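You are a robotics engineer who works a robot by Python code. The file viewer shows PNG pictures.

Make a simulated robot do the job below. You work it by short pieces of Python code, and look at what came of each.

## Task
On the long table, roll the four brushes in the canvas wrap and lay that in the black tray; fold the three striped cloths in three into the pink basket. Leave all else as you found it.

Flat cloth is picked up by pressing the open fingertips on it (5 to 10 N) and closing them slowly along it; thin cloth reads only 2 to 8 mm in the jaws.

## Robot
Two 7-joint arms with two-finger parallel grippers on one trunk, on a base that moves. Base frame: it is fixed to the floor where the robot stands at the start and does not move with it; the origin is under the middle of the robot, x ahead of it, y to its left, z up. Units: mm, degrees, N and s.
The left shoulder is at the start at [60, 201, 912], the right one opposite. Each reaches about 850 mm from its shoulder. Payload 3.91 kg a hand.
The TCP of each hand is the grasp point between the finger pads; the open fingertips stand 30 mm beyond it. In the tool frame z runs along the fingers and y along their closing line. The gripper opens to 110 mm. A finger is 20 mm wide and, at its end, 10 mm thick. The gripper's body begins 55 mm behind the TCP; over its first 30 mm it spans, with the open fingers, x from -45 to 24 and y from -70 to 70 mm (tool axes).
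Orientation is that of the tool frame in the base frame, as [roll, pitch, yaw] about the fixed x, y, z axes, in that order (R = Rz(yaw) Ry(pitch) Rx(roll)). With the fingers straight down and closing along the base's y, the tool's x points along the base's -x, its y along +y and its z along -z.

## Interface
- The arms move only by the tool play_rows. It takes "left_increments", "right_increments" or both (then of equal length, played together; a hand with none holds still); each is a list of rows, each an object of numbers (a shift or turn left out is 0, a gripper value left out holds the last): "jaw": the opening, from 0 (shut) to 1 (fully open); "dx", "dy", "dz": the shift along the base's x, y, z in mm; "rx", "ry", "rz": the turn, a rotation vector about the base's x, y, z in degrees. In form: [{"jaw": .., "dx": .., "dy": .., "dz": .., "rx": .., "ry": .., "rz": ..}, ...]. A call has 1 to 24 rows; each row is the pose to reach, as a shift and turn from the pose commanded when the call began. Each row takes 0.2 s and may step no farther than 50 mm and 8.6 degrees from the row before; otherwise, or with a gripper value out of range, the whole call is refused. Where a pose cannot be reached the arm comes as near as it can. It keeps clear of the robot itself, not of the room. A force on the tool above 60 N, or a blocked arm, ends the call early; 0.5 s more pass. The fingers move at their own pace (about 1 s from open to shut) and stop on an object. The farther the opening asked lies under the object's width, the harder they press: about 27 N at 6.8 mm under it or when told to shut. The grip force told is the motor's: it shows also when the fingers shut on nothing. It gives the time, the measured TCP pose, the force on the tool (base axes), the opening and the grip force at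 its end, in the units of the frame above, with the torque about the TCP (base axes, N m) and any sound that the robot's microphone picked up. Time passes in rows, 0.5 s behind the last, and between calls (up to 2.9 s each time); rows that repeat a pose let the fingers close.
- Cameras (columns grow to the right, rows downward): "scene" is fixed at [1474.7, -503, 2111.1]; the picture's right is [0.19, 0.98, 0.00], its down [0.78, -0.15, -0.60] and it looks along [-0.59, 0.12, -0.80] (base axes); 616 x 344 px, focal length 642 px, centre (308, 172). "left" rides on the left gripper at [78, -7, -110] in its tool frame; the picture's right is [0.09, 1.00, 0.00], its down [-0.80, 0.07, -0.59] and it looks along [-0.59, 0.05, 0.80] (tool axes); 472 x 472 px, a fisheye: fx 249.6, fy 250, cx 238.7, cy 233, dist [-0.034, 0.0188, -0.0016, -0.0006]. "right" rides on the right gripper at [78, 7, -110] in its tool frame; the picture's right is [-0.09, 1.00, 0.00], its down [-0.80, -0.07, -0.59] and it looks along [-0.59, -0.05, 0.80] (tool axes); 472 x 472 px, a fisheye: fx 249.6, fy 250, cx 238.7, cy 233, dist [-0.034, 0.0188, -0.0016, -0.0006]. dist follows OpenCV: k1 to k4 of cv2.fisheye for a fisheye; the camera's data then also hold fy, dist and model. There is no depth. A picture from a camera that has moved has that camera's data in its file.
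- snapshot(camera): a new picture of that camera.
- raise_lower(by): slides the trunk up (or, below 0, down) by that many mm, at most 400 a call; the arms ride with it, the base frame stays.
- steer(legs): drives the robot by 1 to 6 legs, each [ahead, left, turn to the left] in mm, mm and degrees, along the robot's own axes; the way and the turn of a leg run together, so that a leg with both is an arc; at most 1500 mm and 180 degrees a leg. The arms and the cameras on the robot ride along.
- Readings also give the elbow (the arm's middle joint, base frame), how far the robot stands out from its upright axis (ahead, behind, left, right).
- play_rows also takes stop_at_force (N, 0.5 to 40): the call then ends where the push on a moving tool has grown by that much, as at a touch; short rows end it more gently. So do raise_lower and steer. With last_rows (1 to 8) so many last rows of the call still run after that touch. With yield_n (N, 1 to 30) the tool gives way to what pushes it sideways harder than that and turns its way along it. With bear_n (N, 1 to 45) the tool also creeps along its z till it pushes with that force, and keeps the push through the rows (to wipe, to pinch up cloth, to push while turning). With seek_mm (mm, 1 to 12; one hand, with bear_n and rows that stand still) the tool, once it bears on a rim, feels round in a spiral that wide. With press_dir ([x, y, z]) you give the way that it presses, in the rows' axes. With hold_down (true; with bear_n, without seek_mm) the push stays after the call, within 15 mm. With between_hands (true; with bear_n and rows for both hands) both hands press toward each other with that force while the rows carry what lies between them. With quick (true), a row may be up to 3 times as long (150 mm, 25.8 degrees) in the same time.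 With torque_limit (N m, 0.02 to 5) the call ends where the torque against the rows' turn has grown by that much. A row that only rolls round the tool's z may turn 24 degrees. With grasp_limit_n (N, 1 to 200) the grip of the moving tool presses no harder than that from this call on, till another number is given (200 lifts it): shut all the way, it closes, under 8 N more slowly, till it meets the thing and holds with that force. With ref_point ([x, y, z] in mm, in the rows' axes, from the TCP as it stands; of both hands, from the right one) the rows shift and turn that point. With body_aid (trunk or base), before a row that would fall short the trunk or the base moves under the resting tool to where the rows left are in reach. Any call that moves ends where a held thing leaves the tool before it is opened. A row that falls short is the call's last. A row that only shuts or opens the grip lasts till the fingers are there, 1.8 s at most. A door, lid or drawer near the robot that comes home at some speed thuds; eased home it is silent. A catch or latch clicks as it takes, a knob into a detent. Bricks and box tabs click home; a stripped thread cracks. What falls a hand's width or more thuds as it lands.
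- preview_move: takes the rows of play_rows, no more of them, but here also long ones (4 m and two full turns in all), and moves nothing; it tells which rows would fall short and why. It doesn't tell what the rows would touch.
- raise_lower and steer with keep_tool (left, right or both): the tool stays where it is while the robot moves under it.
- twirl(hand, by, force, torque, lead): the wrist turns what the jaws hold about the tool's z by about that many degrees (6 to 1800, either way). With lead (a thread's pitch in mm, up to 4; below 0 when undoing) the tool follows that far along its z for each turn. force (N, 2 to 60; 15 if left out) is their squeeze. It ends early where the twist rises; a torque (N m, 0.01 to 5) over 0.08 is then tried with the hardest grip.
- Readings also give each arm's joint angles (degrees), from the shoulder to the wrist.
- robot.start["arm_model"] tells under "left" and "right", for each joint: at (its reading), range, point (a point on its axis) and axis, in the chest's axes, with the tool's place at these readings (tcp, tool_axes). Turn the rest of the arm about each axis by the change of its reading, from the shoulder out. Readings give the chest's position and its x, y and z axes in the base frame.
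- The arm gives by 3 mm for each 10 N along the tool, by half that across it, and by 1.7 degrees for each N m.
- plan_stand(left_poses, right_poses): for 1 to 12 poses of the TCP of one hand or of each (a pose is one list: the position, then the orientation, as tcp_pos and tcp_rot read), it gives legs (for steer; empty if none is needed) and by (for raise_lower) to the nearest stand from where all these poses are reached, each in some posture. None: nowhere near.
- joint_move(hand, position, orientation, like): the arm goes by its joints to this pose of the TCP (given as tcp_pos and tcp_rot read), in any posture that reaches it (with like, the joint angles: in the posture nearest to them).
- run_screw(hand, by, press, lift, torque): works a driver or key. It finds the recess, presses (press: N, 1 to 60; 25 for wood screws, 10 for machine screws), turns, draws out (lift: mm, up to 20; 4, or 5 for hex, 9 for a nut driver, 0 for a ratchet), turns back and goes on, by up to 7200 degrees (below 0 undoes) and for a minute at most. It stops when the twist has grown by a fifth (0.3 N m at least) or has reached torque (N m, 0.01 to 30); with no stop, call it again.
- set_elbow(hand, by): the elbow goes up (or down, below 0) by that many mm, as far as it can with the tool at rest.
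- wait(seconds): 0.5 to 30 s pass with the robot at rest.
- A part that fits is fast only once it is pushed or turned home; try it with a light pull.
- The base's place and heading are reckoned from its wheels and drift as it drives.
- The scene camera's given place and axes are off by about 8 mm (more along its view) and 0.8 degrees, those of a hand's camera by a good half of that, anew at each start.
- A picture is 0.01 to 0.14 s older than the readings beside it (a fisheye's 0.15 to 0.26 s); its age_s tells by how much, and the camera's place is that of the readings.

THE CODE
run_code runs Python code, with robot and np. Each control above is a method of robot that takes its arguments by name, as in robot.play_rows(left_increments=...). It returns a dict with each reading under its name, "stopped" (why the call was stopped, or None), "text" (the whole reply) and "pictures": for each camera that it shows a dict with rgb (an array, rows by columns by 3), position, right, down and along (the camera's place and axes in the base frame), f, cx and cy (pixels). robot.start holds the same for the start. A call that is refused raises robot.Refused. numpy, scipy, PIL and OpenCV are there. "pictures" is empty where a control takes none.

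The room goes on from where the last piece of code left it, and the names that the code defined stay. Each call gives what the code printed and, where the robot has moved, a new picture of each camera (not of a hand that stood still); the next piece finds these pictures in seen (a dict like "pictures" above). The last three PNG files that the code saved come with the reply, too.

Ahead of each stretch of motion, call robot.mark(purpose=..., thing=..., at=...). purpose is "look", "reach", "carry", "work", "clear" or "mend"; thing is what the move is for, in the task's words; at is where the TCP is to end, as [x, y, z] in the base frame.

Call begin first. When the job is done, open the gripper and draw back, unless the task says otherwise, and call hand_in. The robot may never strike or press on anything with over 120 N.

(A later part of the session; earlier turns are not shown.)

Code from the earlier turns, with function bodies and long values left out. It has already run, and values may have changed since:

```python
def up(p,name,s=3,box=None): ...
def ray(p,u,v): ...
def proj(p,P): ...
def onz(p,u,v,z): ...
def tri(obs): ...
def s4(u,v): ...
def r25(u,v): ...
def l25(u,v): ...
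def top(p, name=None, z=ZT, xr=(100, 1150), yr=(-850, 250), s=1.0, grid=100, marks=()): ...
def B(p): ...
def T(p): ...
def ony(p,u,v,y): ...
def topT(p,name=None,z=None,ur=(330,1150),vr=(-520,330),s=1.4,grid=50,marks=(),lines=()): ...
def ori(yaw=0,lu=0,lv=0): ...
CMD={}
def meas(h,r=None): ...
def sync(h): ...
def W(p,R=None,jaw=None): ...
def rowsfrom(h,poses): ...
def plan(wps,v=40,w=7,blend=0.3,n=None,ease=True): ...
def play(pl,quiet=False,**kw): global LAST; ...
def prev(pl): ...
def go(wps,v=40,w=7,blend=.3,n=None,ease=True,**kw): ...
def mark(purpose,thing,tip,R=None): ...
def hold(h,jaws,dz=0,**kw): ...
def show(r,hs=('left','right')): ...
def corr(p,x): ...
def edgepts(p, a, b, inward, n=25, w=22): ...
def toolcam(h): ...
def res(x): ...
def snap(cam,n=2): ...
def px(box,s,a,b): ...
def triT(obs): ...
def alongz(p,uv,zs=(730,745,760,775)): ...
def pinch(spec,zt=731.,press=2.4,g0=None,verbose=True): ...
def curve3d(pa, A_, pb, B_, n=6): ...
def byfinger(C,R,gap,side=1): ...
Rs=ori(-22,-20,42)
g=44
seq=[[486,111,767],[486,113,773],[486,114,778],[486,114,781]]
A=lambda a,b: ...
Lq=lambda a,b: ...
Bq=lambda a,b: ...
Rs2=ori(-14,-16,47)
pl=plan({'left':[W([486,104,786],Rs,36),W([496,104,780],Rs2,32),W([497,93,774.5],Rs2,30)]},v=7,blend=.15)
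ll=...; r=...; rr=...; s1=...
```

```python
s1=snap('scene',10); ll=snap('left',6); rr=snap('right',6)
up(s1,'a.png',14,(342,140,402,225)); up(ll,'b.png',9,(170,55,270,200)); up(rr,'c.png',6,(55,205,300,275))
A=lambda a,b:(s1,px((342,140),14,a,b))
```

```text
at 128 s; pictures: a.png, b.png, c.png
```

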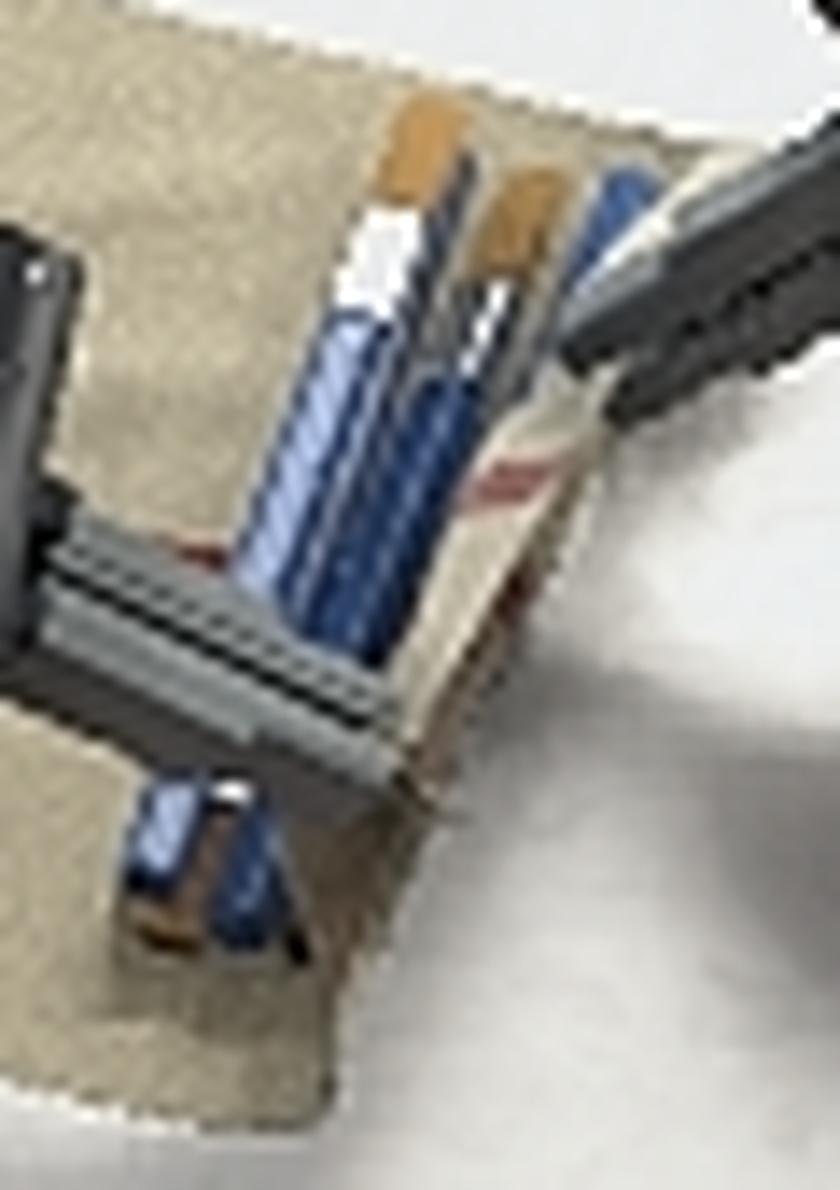

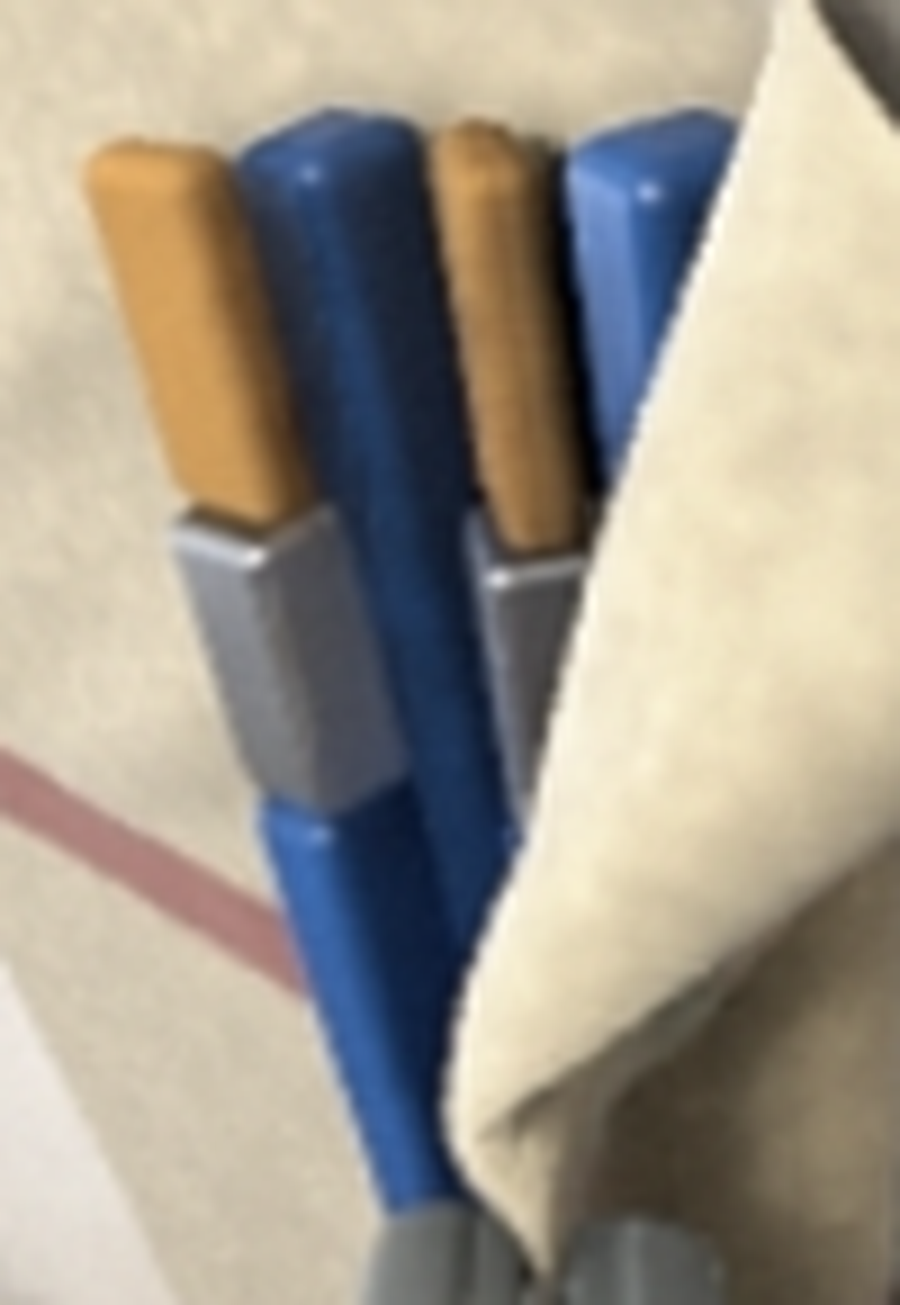

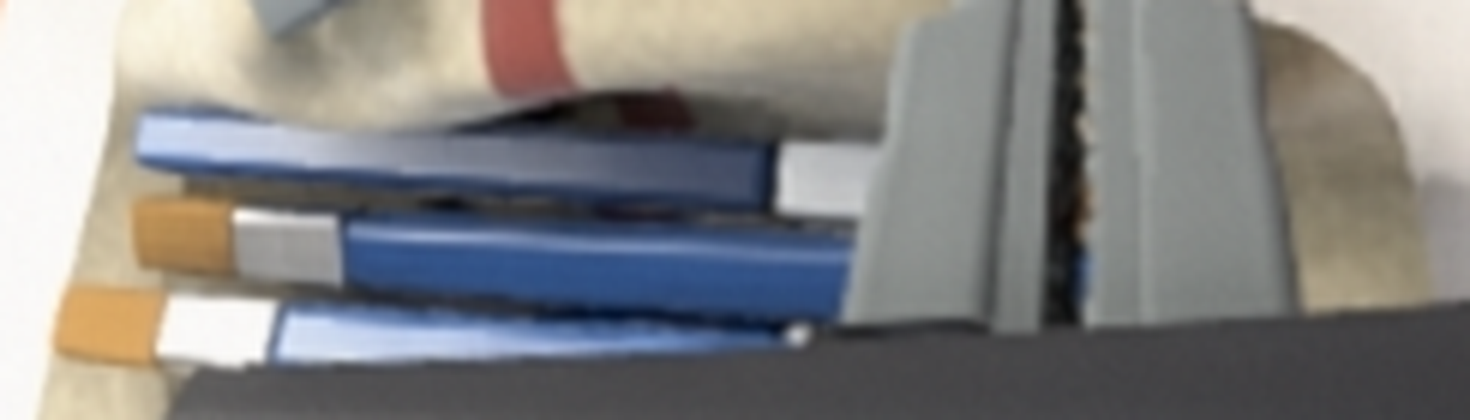

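```python
mark('work','canvas wrap',[497,53,768])
sync('left');sync('right')
pl=plan({'left':[W([497,96,782],ori(-12,-17,34)),W([497,94,787],ori(-10,-18,15)),W([497,88,790],ori(-10,-18,-2))],
         'right':[W([613,65,797]),W([613,64,797]),W([613,62,796])]},v=10,w=6,blend=.15)
r=prev(pl)
if 'every row' in r['text']:
    r=play(pl); s1=snap('scene',4)
    ll=snap('left',3); rr=snap('right',3); up(rr,'b.png',4,(10,130,310,280)); up(ll,'c.png',4,(130,60,340,280)); up(s1,'a.png',8,(300,125,420,230))
```

```text
preview 10 rows: every row is in reach
L tip [497.2  88.  790. ] lean [-18.5  -2.2] F [0.7 0.3 0.3] gap 1.9 g 27.2 j [-55, 51, -24, 88, -7, 39, 11]
R tip [613.3  61.6 795.5] lean [ -0.1 -61.6] F [0. 1. 0.] gap 1.9 g 27.0 j [28, 45, 17, 84, 41, 51, 67]
at 131 s; pictures: scene, right, left, b.png, c.png, a.png
```

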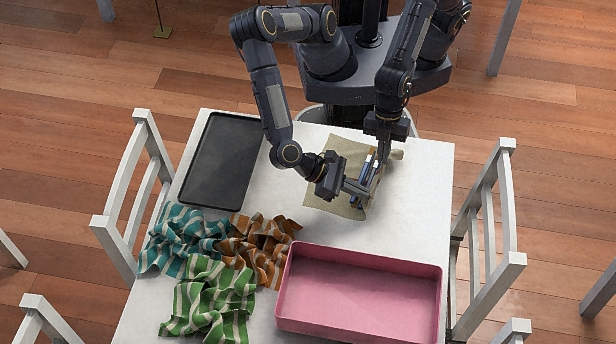

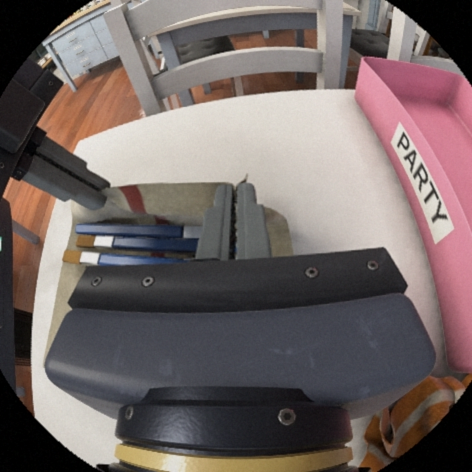

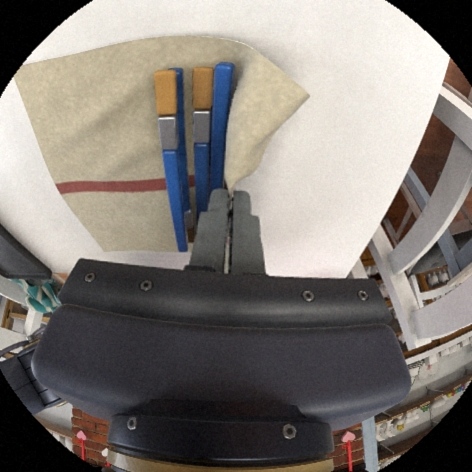

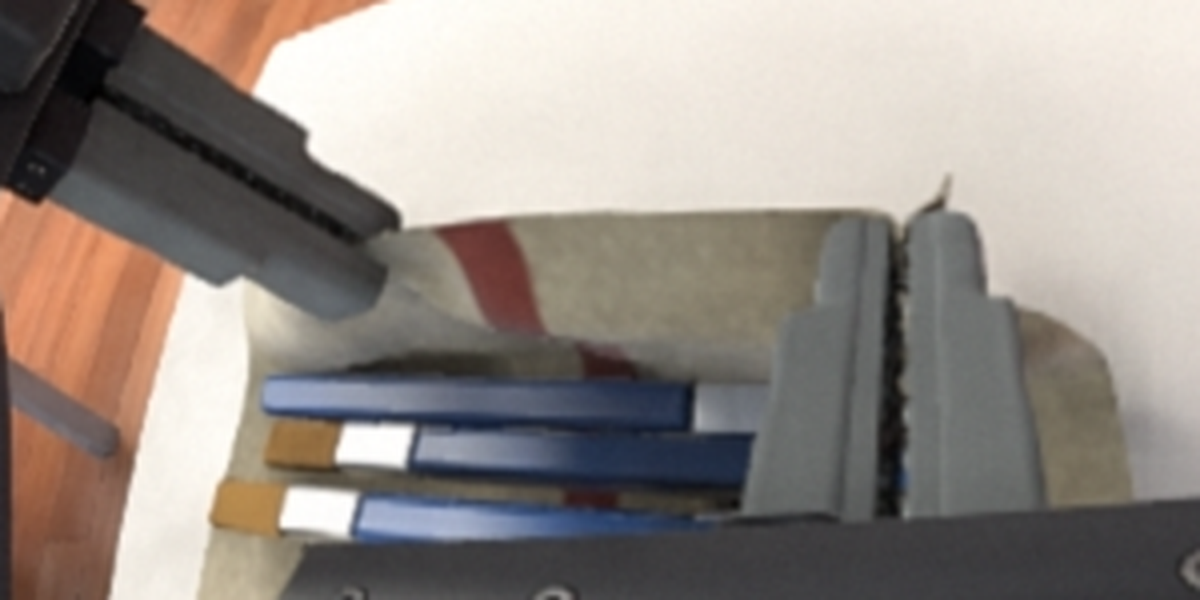

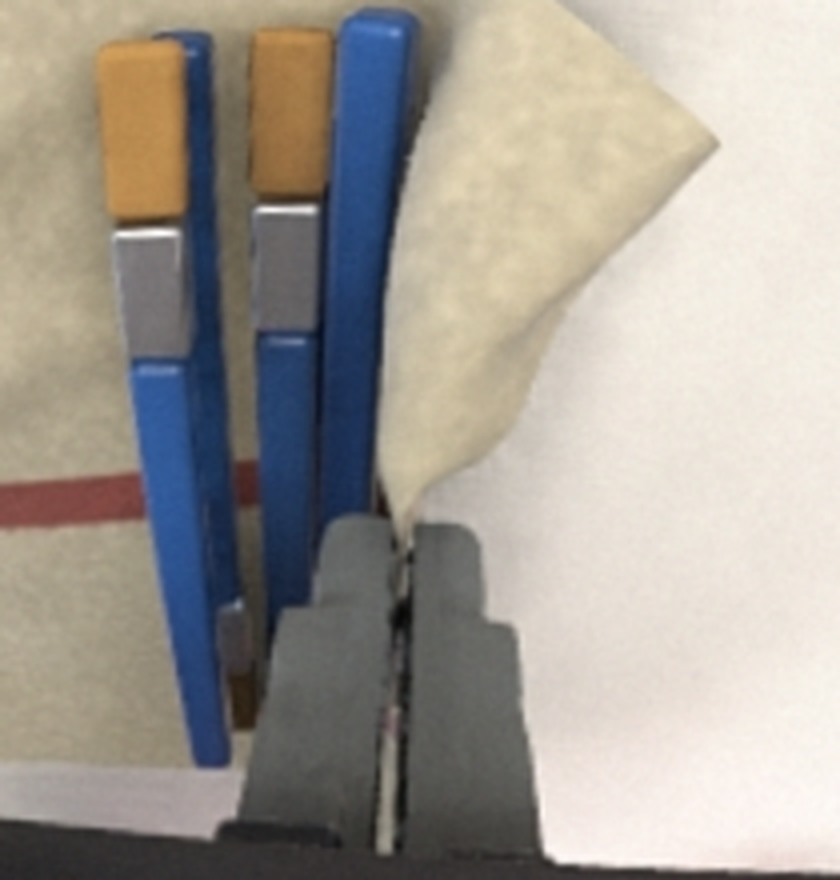

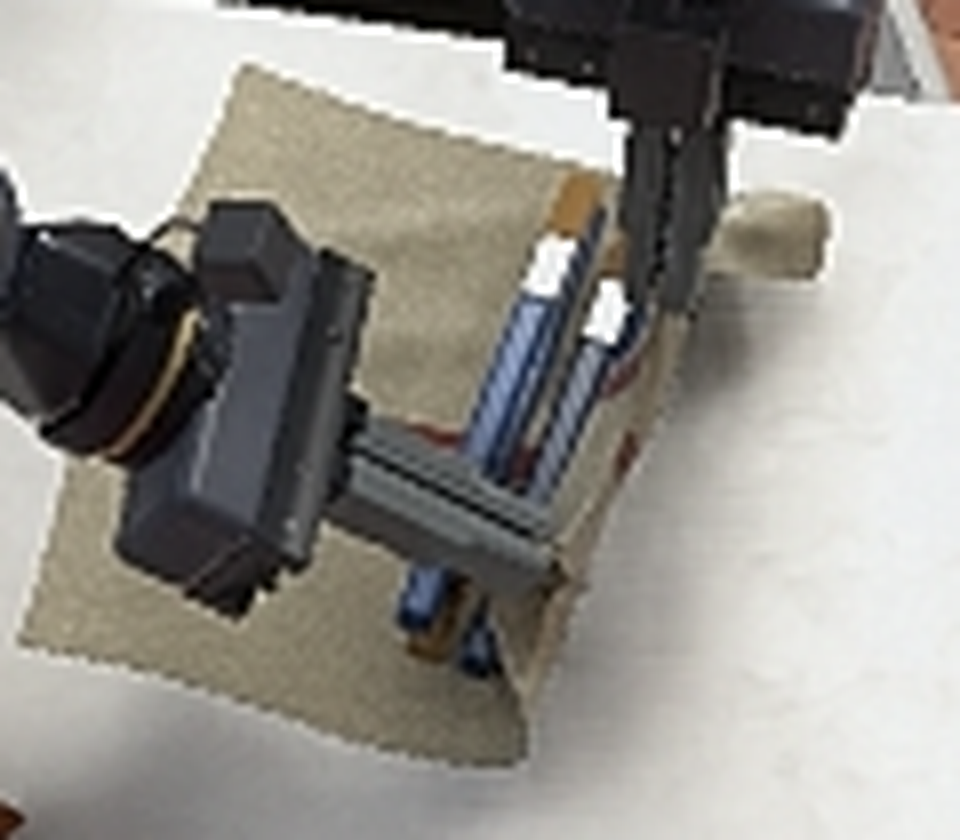

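```python
pl=plan({'left':[W([497,88,800],ori(-10,-18,-6)),W([497,84,810],ori(-10,-18,-12))],
         'right':[W([613,61,803]),W([613,58,810])]},v=5,w=6,blend=.15)
r=play(pl); s1=snap('scene',4)
ll=snap('left',3); rr=snap('right',3); up(ll,'c.png',4,(130,50,340,280)); up(s1,'a.png',8,(300,125,420,230))
```

```text
L tip [496.9  84.6 810.1] lean [-18.4 -12.4] F [1.5 0.  0. ] gap 1.9 g 27.0 j [-63, 54, -30, 83, -12, 48, 17]
R tip [613.2  58.3 809.5] lean [ -0.1 -61.6] F [-0.2  0.8 -0.1] gap 1.9 g 27.1 j [28, 43, 16, 84, 41, 52, 69]
at 133 s; pictures: scene, right, left, c.png, a.png
```

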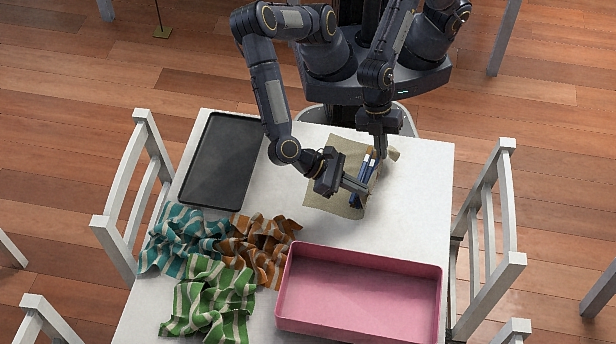

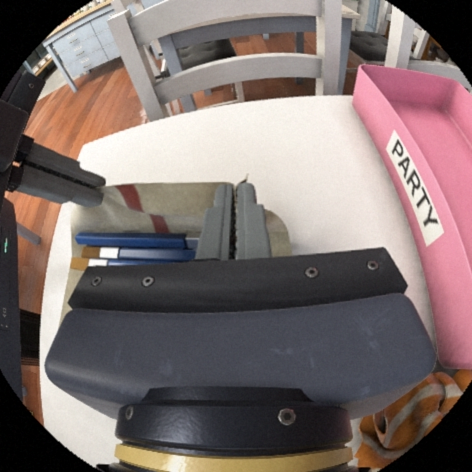

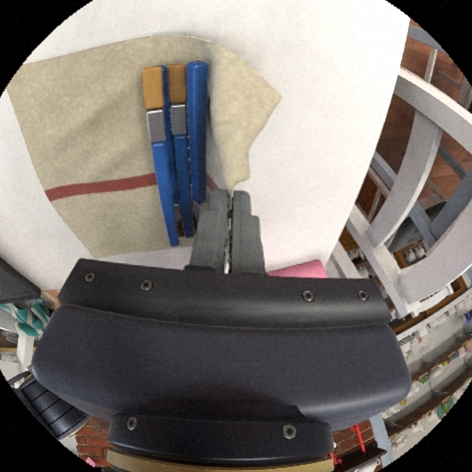

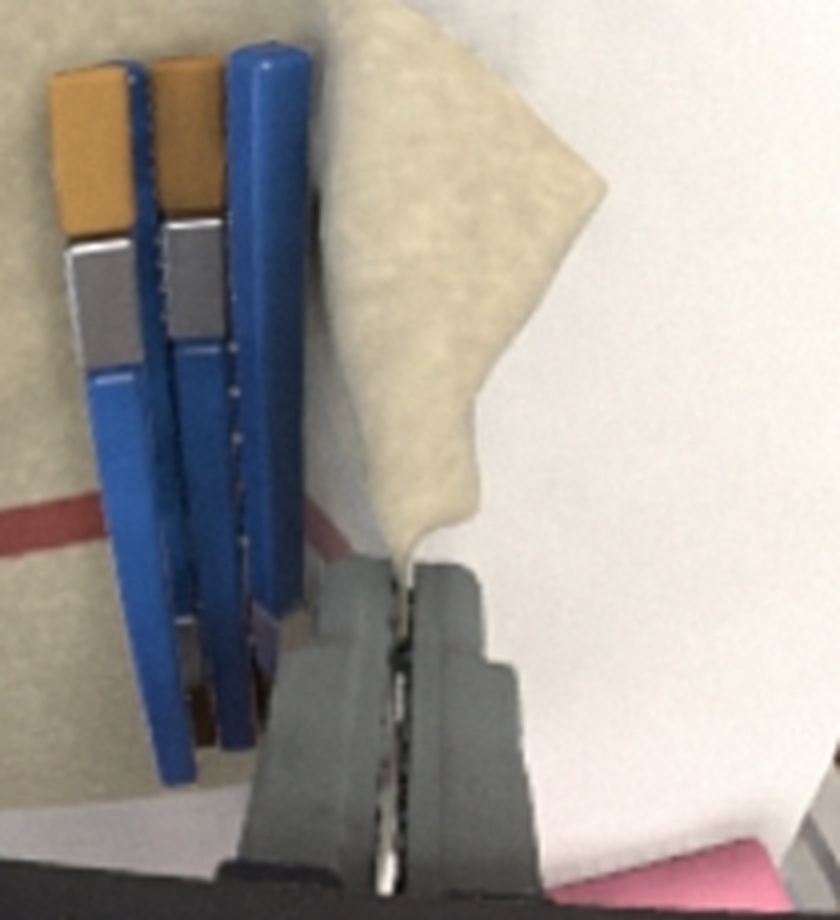

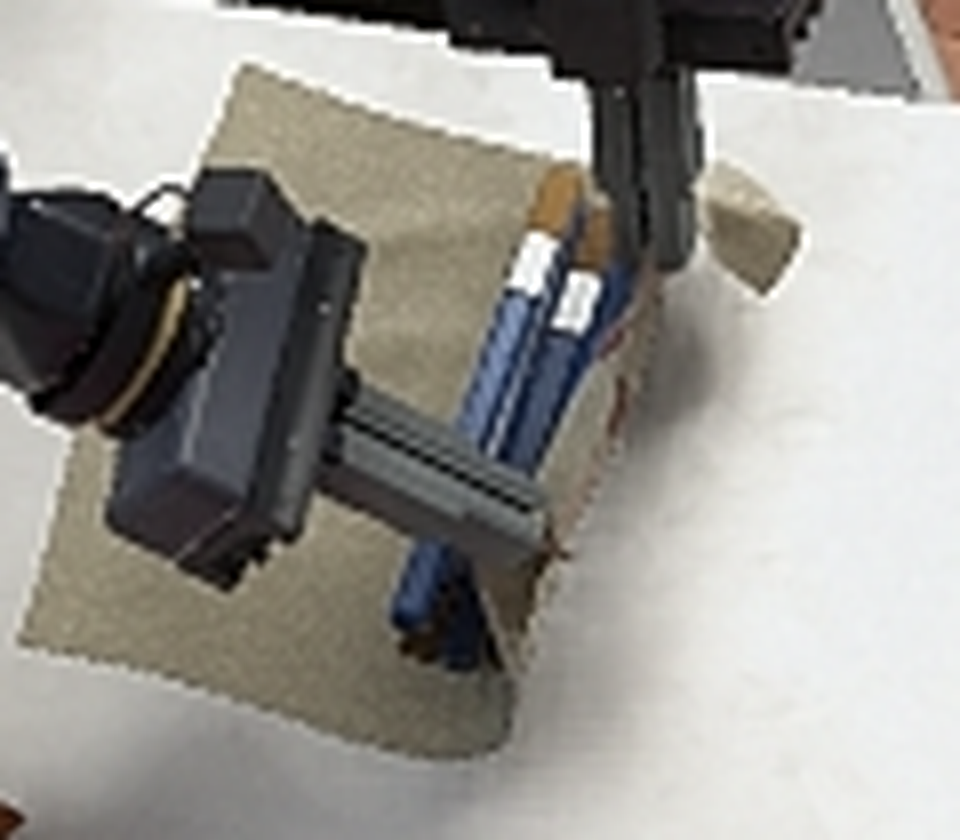

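```python
A=lambda a,b:(s1,px((300,125),8,a,b)); Lq=lambda a,b:(ll,px((130,50),4,a,b)); Bq=lambda a,b:(rr,px((0,0),1,a,b))
print('UR tip',triT([A(562,166),Lq(88,70)]),'UR fer',triT([A(524,292),Lq(112,372)]),'UR far',triT([A(408,610),Lq(178,782)]))
print('UL fer',triT([A(568,331),Lq(200,342)]),'UL far',triT([A(458,655),Lq(235,748)]))
print('LL near',triT([Bq(77,240),Lq(268,58)]))
print('corner crease',triT([A(802,230),Lq(608,185)]),'hem corner',alongz(s1,A(768,294)[1],(731,745)))
print('tail',alongz(s1,A(243,63)[1],(731,)),alongz(s1,A(17,640)[1],(731,)))
```

```text
UR tip (array([417. ,  50.5, 752.9]), [1.3, 1.3]) UR fer (array([476.1,  43.4, 755.4]), [0.2, 0.2]) UR far (array([612. ,  23.7, 754.6]), [0.1, 0.1])
UL fer (array([480.7,  60.1, 743.9]), [0.0, 0.0]) UL far (array([618.1,  41.4, 742.7]), [0.4, 0.4])
LL near (array([421.8,  79. , 748.8]), [2.3, 2.3])
corner crease (array([445.4, 132.4, 772.6]), [0.3, 0.3]) hem corner [[441.0, 125.0, 731.0], [453.0, 125.0, 745.0]]
tail [[373.0, -68.0, 731.0]] [[632.0, -100.0, 731.0]]
at 133 s; pictures: none, as the robot has not moved
```

```python
mark('work','canvas wrap',[494,17,765])
pl=plan({'left':[W([497,66,811],ori(-9,-17,-24)),W([496,44,804],ori(-8,-15,-38)),W([495,27,788],ori(-8,-13,-50)),W([494,17,768],ori(-8,-12,-58))],
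         'right':[W([612,45,808],ori(-96,0,-62)),W([611,28,801],ori(-98,0,-63)),W([609,13,788],ori(-98,0,-64)),W([608,6,774],ori(-98,0,-65))]},v=11,w=6,blend=.15)
r=prev(pl)
if 'every row' in r['text']:
    r=play(pl); s1=snap('scene',4)
    ll=snap('left',3); rr=snap('right',3); up(rr,'b.png',3,(10,100,330,280)); up(ll,'c.png',3.5,(130,30,380,280)); up(s1,'a.png',8,(300,125,420,230))
```

```text
preview 11 rows: every row is in reach
L tip [493.8  17.4 767.6] lean [-19.2 -58.9] F [ 2.7 -0.3 -0.6] gap 1.9 g 26.6 j [-72, 94, -38, 41, -22, 93, 30]
R tip [608.3   6.8 773.4] lean [  0.4 -65.4] F [ 0.3  0.6 -0.1] gap 1.9 g 26.5 j [36, 47, 16, 85, 43, 57, 63]
at 136 s; pictures: scene, right, left, b.png, c.png, a.png
```

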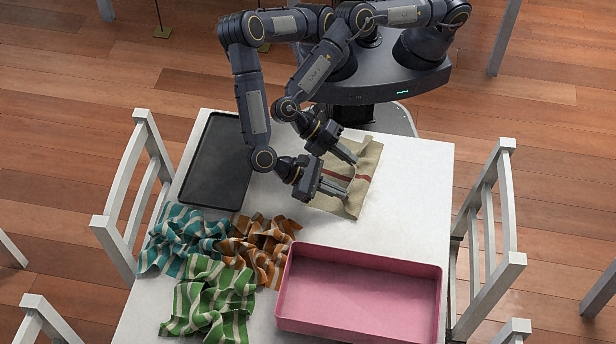

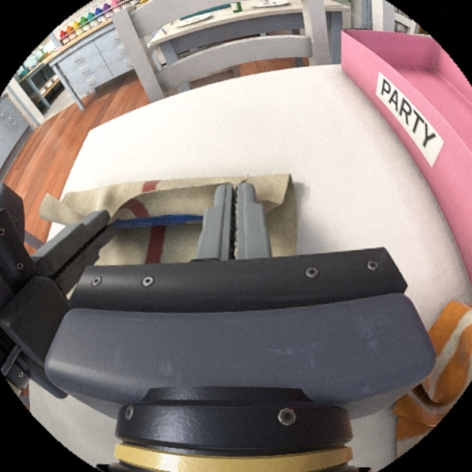

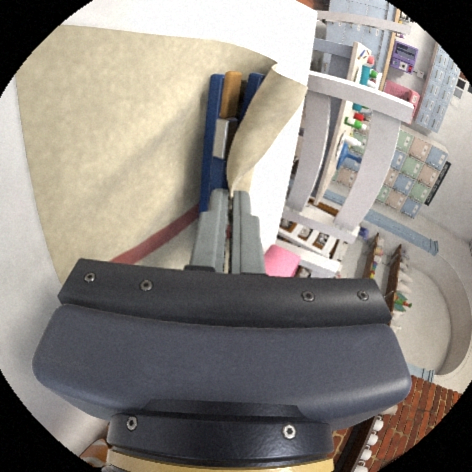

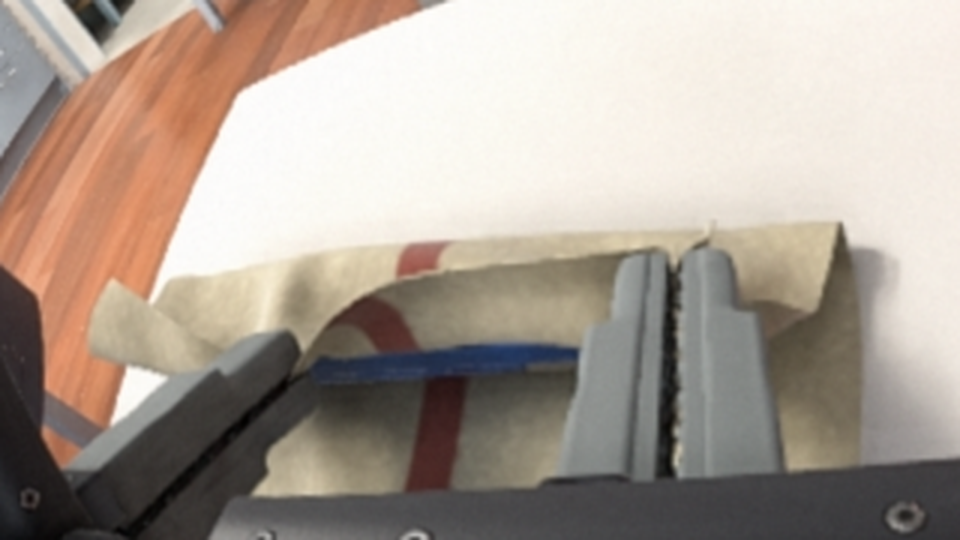

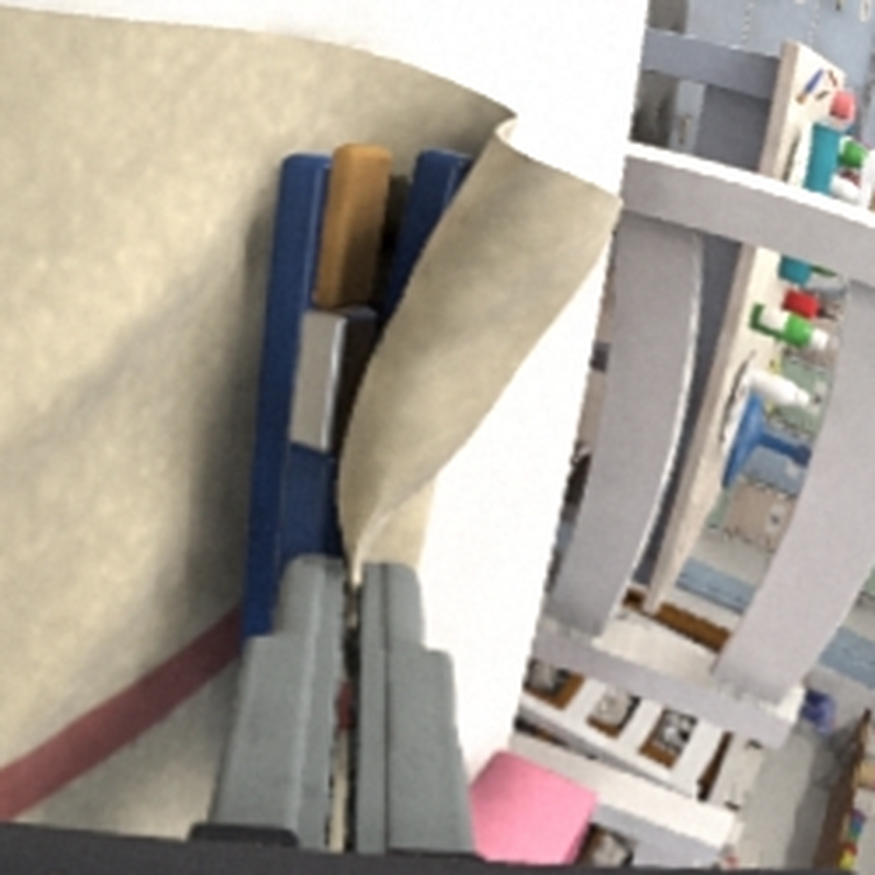

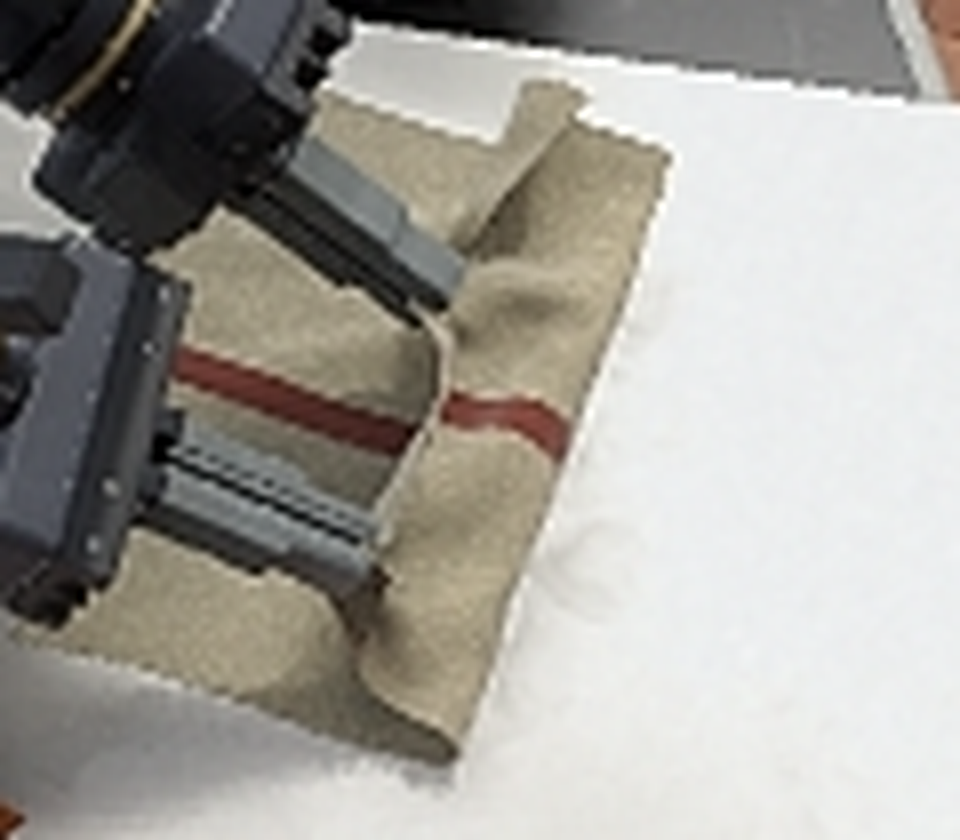

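```python
A=lambda a,b:(s1,px((300,125),8,a,b)); Lq=lambda a,b:(ll,px((130,30),3.5,a,b)); Bq=lambda a,b:(rr,px((10,100),3,a,b))
print('LR near',alongz(ll,Lq(300,158)[1],(743,)),'UR tip',alongz(ll,Lq(360,148)[1],(750,754)),'LL',alongz(ll,Lq(440,152)[1],(745,750,755)))
print('LR bottom front',[alongz(rr,Bq(*q)[1],(731.5,)) for q in [(320,385),(445,377),(570,366)]])
print('lip corner',triT([A(585,95),Lq(620,203),Bq(112,281)]),'lip base',triT([A(530,80),Lq(498,133),Bq(92,345)]))
print('stripe edge',triT([A(447,400),Bq(372,297)]))
print('rear',[alongz(s1,A(*q)[1],(742,)) for q in [(672,152),(570,445),(458,752)]])
```

```text
LR near [[418.0, 37.0, 743.0]] UR tip [[417.0, 45.0, 750.0], [416.0, 39.0, 754.0]] LL [[423.0, 85.0, 745.0], [421.0, 75.0, 750.0], [419.0, 66.0, 755.0]]
LR bottom front [[[477.0, 34.0, 732.0]], [[527.0, 26.0, 732.0]], [[568.0, 20.0, 732.0]]]
lip corner (array([419.3,  53.8, 793.6]), [0.6, 1.3, 1.7]) lip base (array([407.7,  34.6, 782.8]), [1.1, 2.4, 1.9])
stripe edge (array([532.2,  24.7, 771.7]), [5.3, 5.3])
rear [[[394.0, 86.0, 742.0]], [[527.0, 67.0, 742.0]], [[655.0, 47.0, 742.0]]]
at 136 s; pictures: none, as the robot has not moved
```

```python
sync('left');sync('right')
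pL,RLc=CMD['left']; pR,RRc=CMD['right']
r=play({'left':[(pL,RLc,24)],'right':[(pR,RRc,24)]},quiet=True)
RL=ori(-8,-12,0); RR=ori(-8,0,0)
pl=plan({'left':[W(pL-RLc.apply([0,0,24])),W([475,0,805],ori(-8,-12,-42)),W([450,55,820],ori(-8,-12,-15),64),W([440,100,805],RL),W([440,103,785],RL)],
         'right':[W(pR-RRc.apply([0,0,26])),W([604,-12,815],ori(-72,0,-46)),W([598,35,825],ori(-35,0,-18),64),W([594,76,805],RR),W([594,79,785],RR)]},v=25,w=7.5,blend=.25)
r=prev(pl)
if 'every row' in r['text']:
    r=play(pl); s1=snap('scene',4)
    ll=snap('left',3); rr=snap('right',3); up(rr,'b.png',3,(60,0,330,280)); up(ll,'c.png',3.5,(60,80,330,280)); up(s1,'a.png',8,(300,125,420,230))
```

```text
preview 19 rows: every row is in reach
L tip [439.5 103.7 785.2] lean [-11.9  -0. ] F [0.5 0.1 0.4] gap 63.7 g 0.0 j [-55, 45, -24, 97, -3, 41, 9]
R tip [593.4  79.  785. ] lean [-0.1  0. ] F [0.  0.4 0. ] gap 64.0 g 0.0 j [-8, 48, 4, 70, -24, 68, 51]
at 141 s; pictures: scene, right, left, b.png, c.png, a.png
```

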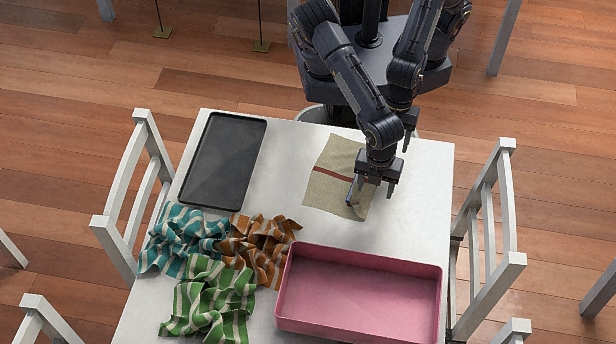

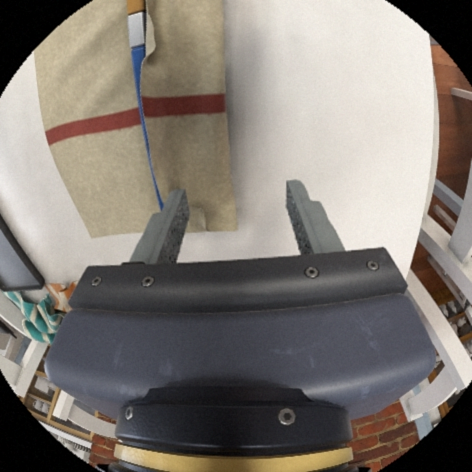

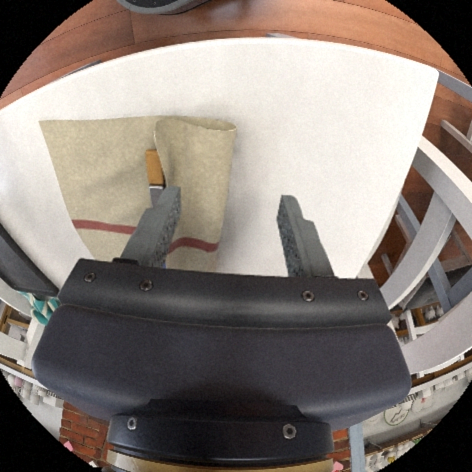

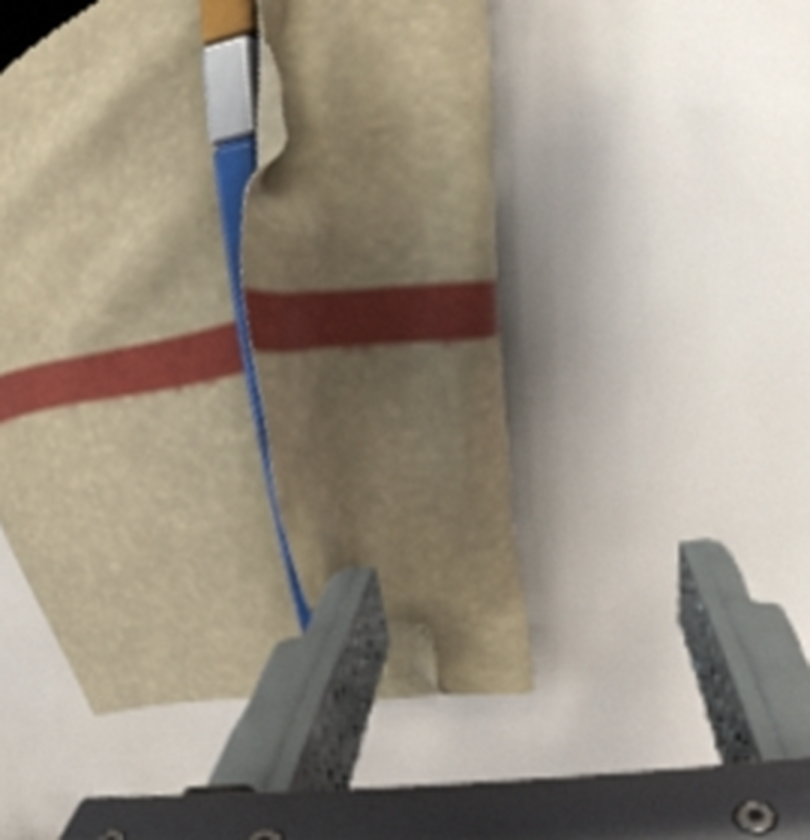

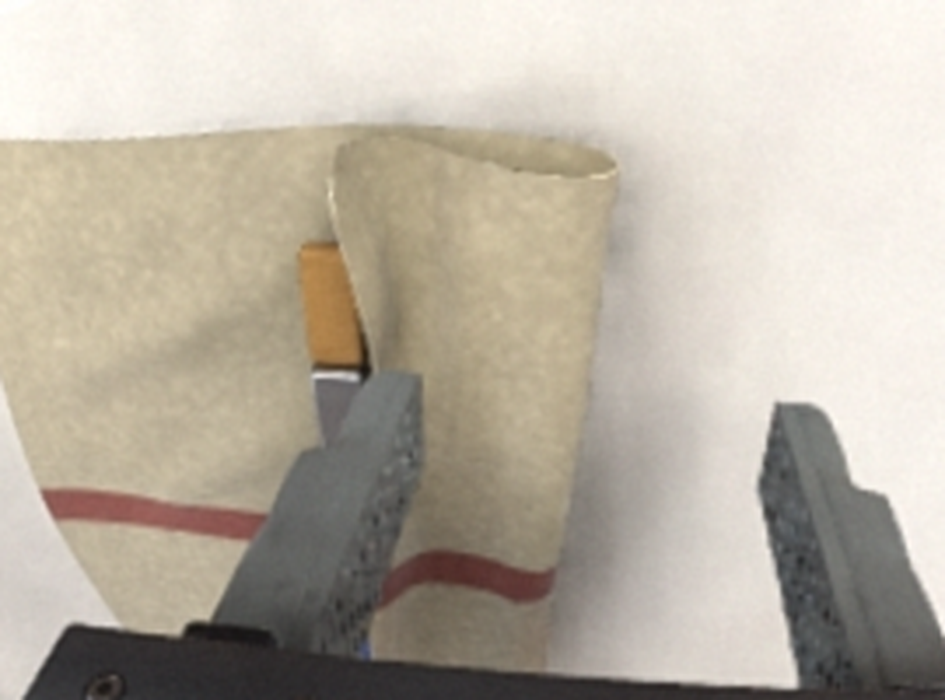

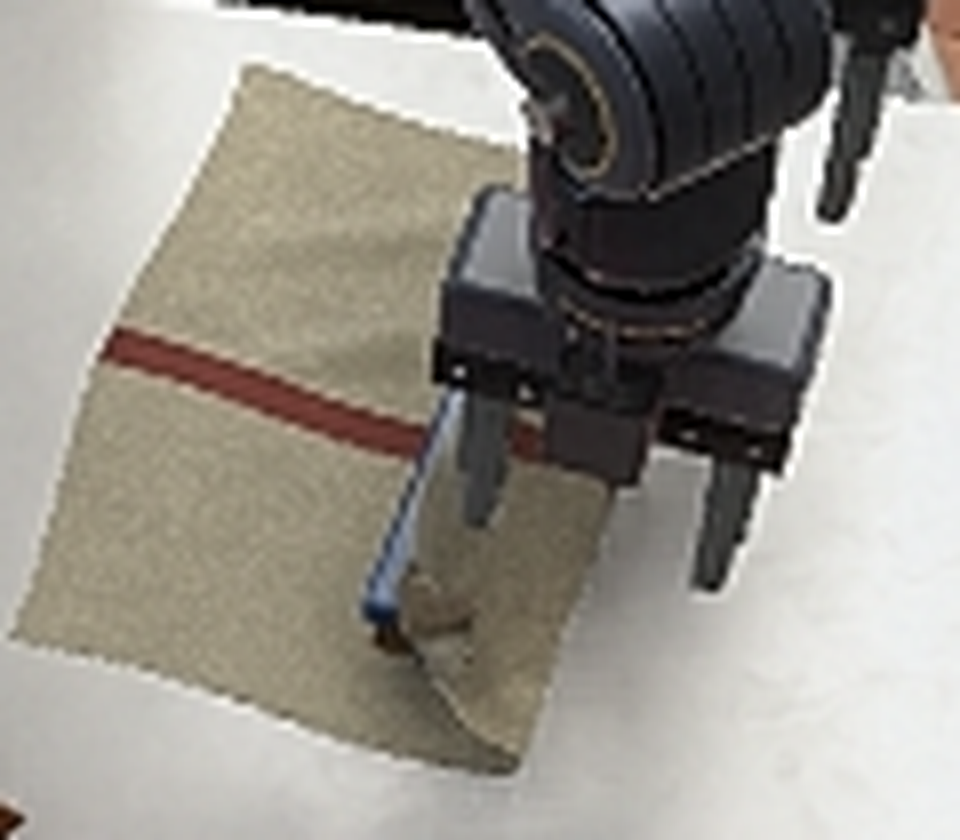

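```python
A=lambda a,b:(s1,px((300,125),8,a,b)); Lq=lambda a,b:(ll,px((60,80),3.5,a,b)); Bq=lambda a,b:(rr,px((60,0),3,a,b))
print('UR ferrule/bristle',triT([Lq(337,372),Bq(226,40)]),'UR front',[alongz(rr,Bq(*q)[1],(755,)) for q in [(203,42),(213,148),(235,320),(302,630)]],'far end',alongz(s1,A(380,605)[1],(755,)))
print('lip',[alongz(rr,Bq(*q)[1],(765,780)) for q in [(283,140),(245,220),(247,320),(280,520)]])
print('near lip corner',alongz(ll,Lq(330,195)[1],(765,775,785)),'base',alongz(ll,Lq(360,140)[1],(750,760,770)))
print('rear',[alongz(rr,Bq(*q)[1],(742,)) for q in [(493,100),(497,310),(520,560),(533,688)]],alongz(ll,Lq(617,170)[1],(742,)))
print('stripe crest',triT([Lq(440,553),Bq(375,285)]))
```

```text
UR ferrule/bristle (array([449.5,  42.2, 751.8]), [0.9, 0.9]) UR front [[[448.0, 37.0, 755.0]], [[477.0, 32.0, 755.0]], [[520.0, 24.0, 755.0]], [[607.0, 10.0, 755.0]]] far end [[612.0, 15.0, 755.0]]
lip [[[484.0, 51.0, 765.0], [487.0, 56.0, 780.0]], [[499.0, 38.0, 765.0], [501.0, 43.0, 780.0]], [[521.0, 31.0, 765.0], [521.0, 37.0, 780.0]], [[571.0, 21.0, 765.0], [566.0, 28.0, 780.0]]]
near lip corner [[398.0, 58.0, 765.0], [393.0, 62.0, 775.0], [389.0, 66.0, 785.0]] base [[393.0, 61.0, 750.0], [389.0, 64.0, 760.0], [386.0, 68.0, 770.0]]
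rear [[[485.0, 96.0, 742.0]], [[539.0, 84.0, 742.0]], [[607.0, 73.0, 742.0]], [[651.0, 66.0, 742.0]]] [[408.0, 111.0, 742.0]]
stripe crest (array([523.8,  54.9, 744.1]), [2.0, 2.0])
at 141 s; pictures: none, as the robot has not moved
```

```python
mark('mend','canvas wrap',[472,54,757])
sync('left'); Rs=ori(-9,-22,20)
pl=plan({'left':[W([455,80,795],ori(-9,-18,10),22),W([463,64,784],Rs)]},v=14,w=6)
r=prev(pl)
if 'every row' in r['text']:
    r=play(pl); s1=snap('scene',4)
    ll=snap('left',4); rr=snap('right',4); up(rr,'b.png',5,(90,0,260,150)); up(ll,'c.png',5,(140,90,330,280))
```

```text
preview 6 rows: every row is in reach
L tip [462.9  63.2 784.2] lean [-23.3  21.2] F [-1.1  0.4  1.3] gap 22.1 g 0.0 j [-37, 41, -6, 103, 8, 21, -6]
R tip [593.4  79.  785.3] lean [-0.1  0. ] F [0.1 0.4 0.3] gap 64.0 g 0.0 j [-8, 48, 4, 70, -24, 68, 51]
at 144 s; pictures: scene, left, b.png, c.png
```

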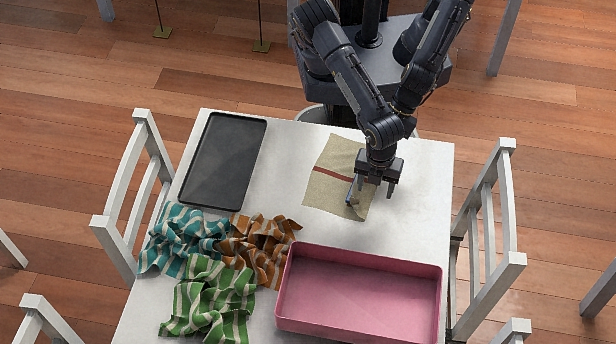

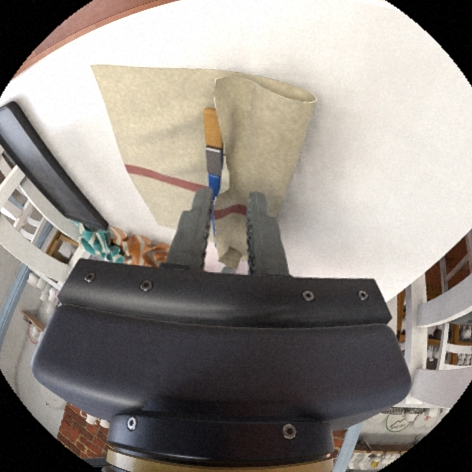

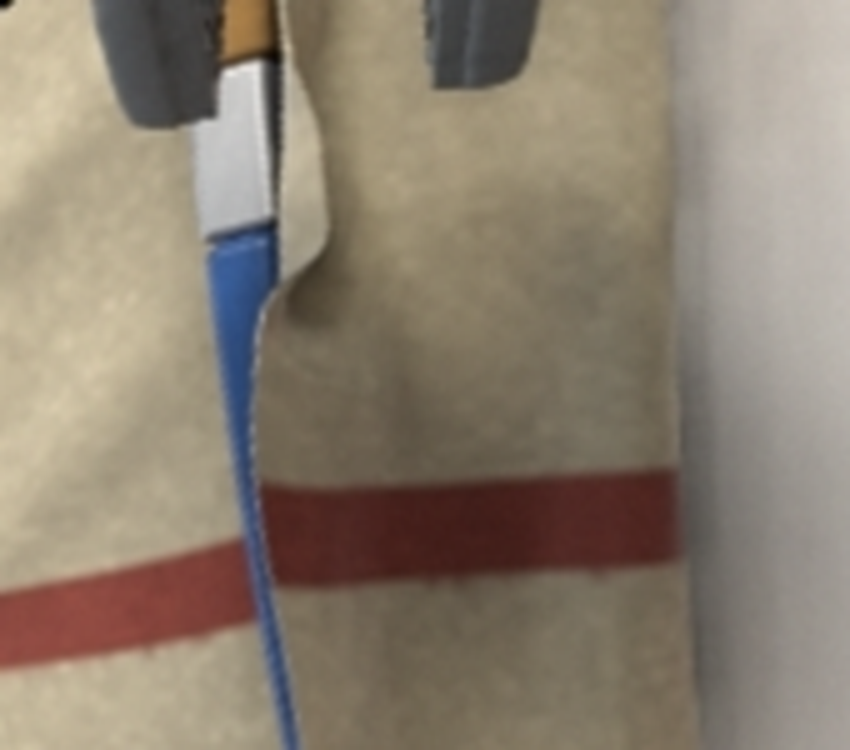

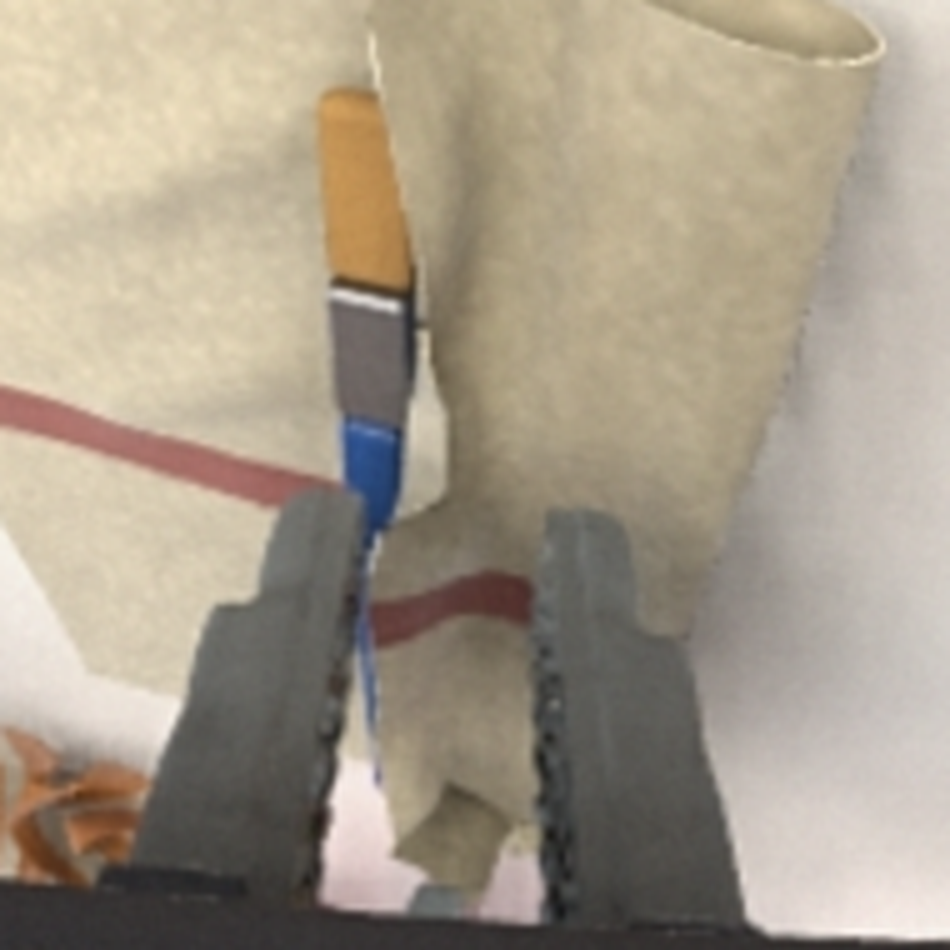

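```python
Lq=lambda a,b:(ll,px((140,90),5,a,b)); Bq=lambda a,b:(rr,px((90,0),5,a,b))
print('kink',triT([Lq(446,495),Bq(327,240)]),triT([Lq(445,405),Bq(318,120)]),'stripe edge',triT([Lq(374,603),Bq(262,485)]),triT([Lq(378,645),Bq(272,585)]))
print('ferrule end',triT([Lq(348,423),Bq(210,245)]),triT([Lq(400,425),Bq(270,228)]),'hollow',triT([Lq(485,572),Bq(420,485)]))
```

```text
kink (array([483.9,  50.7, 758.6]), [0.5, 0.5]) (array([465.1,  53.2, 756.7]), [0.2, 0.2]) stripe edge (array([514.9,  32.6, 761.4]), [0.6, 0.6]) (array([529.2,  29.8, 761.4]), [1.1, 1.1])
ferrule end (array([476.2,  32.9, 753.3]), [0.7, 0.7]) (array([477. ,  41.3, 751.4]), [0.5, 0.5]) hollow (array([522.7,  48.4, 744.4]), [0.4, 0.4])
at 144 s; pictures: none, as the robot has not moved
```

```python
sync('left')
pl=plan({'left':[W([470,58,766],Rs,20),W([475,53,753],Rs)]},v=7,blend=.1)
r=play(pl,stop_at_force=4)
p=CMD['left'][0]
r=play({'left':[(p,Rs,0)]})
ll=snap('left',3); rr=snap('right',3); up(rr,'b.png',4,(90,0,260,150)); up(ll,'c.png',4,(140,90,330,280))
```

```text
L tip [475.1  52.3 753.7] lean [-22.5  21. ] F [-1.6  1.   3.4] gap 22.1 g 0.1 j [-36, 47, -5, 101, 8, 18, -7]
R tip [593.3  79.1 785.5] lean [-0.1 -0.1] F [0.1 0.4 0.1] gap 64.0 g 0.2 j [-8, 48, 4, 70, -24, 68, 51]
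L tip [474.8  52.3 753.7] lean [-22.5  21.2] F [-1.3  0.7  4.8] gap 1.6 g 27.4 j [-36, 47, -5, 101, 8, 19, -7]
R tip [593.4  79.1 785.2] lean [-0.1  0. ] F [-0.1  0.4 -0.2] gap 64.0 g 0.0 j [-8, 48, 4, 70, -24, 68, 51]
at 146 s; pictures: scene, left, b.png, c.png
```

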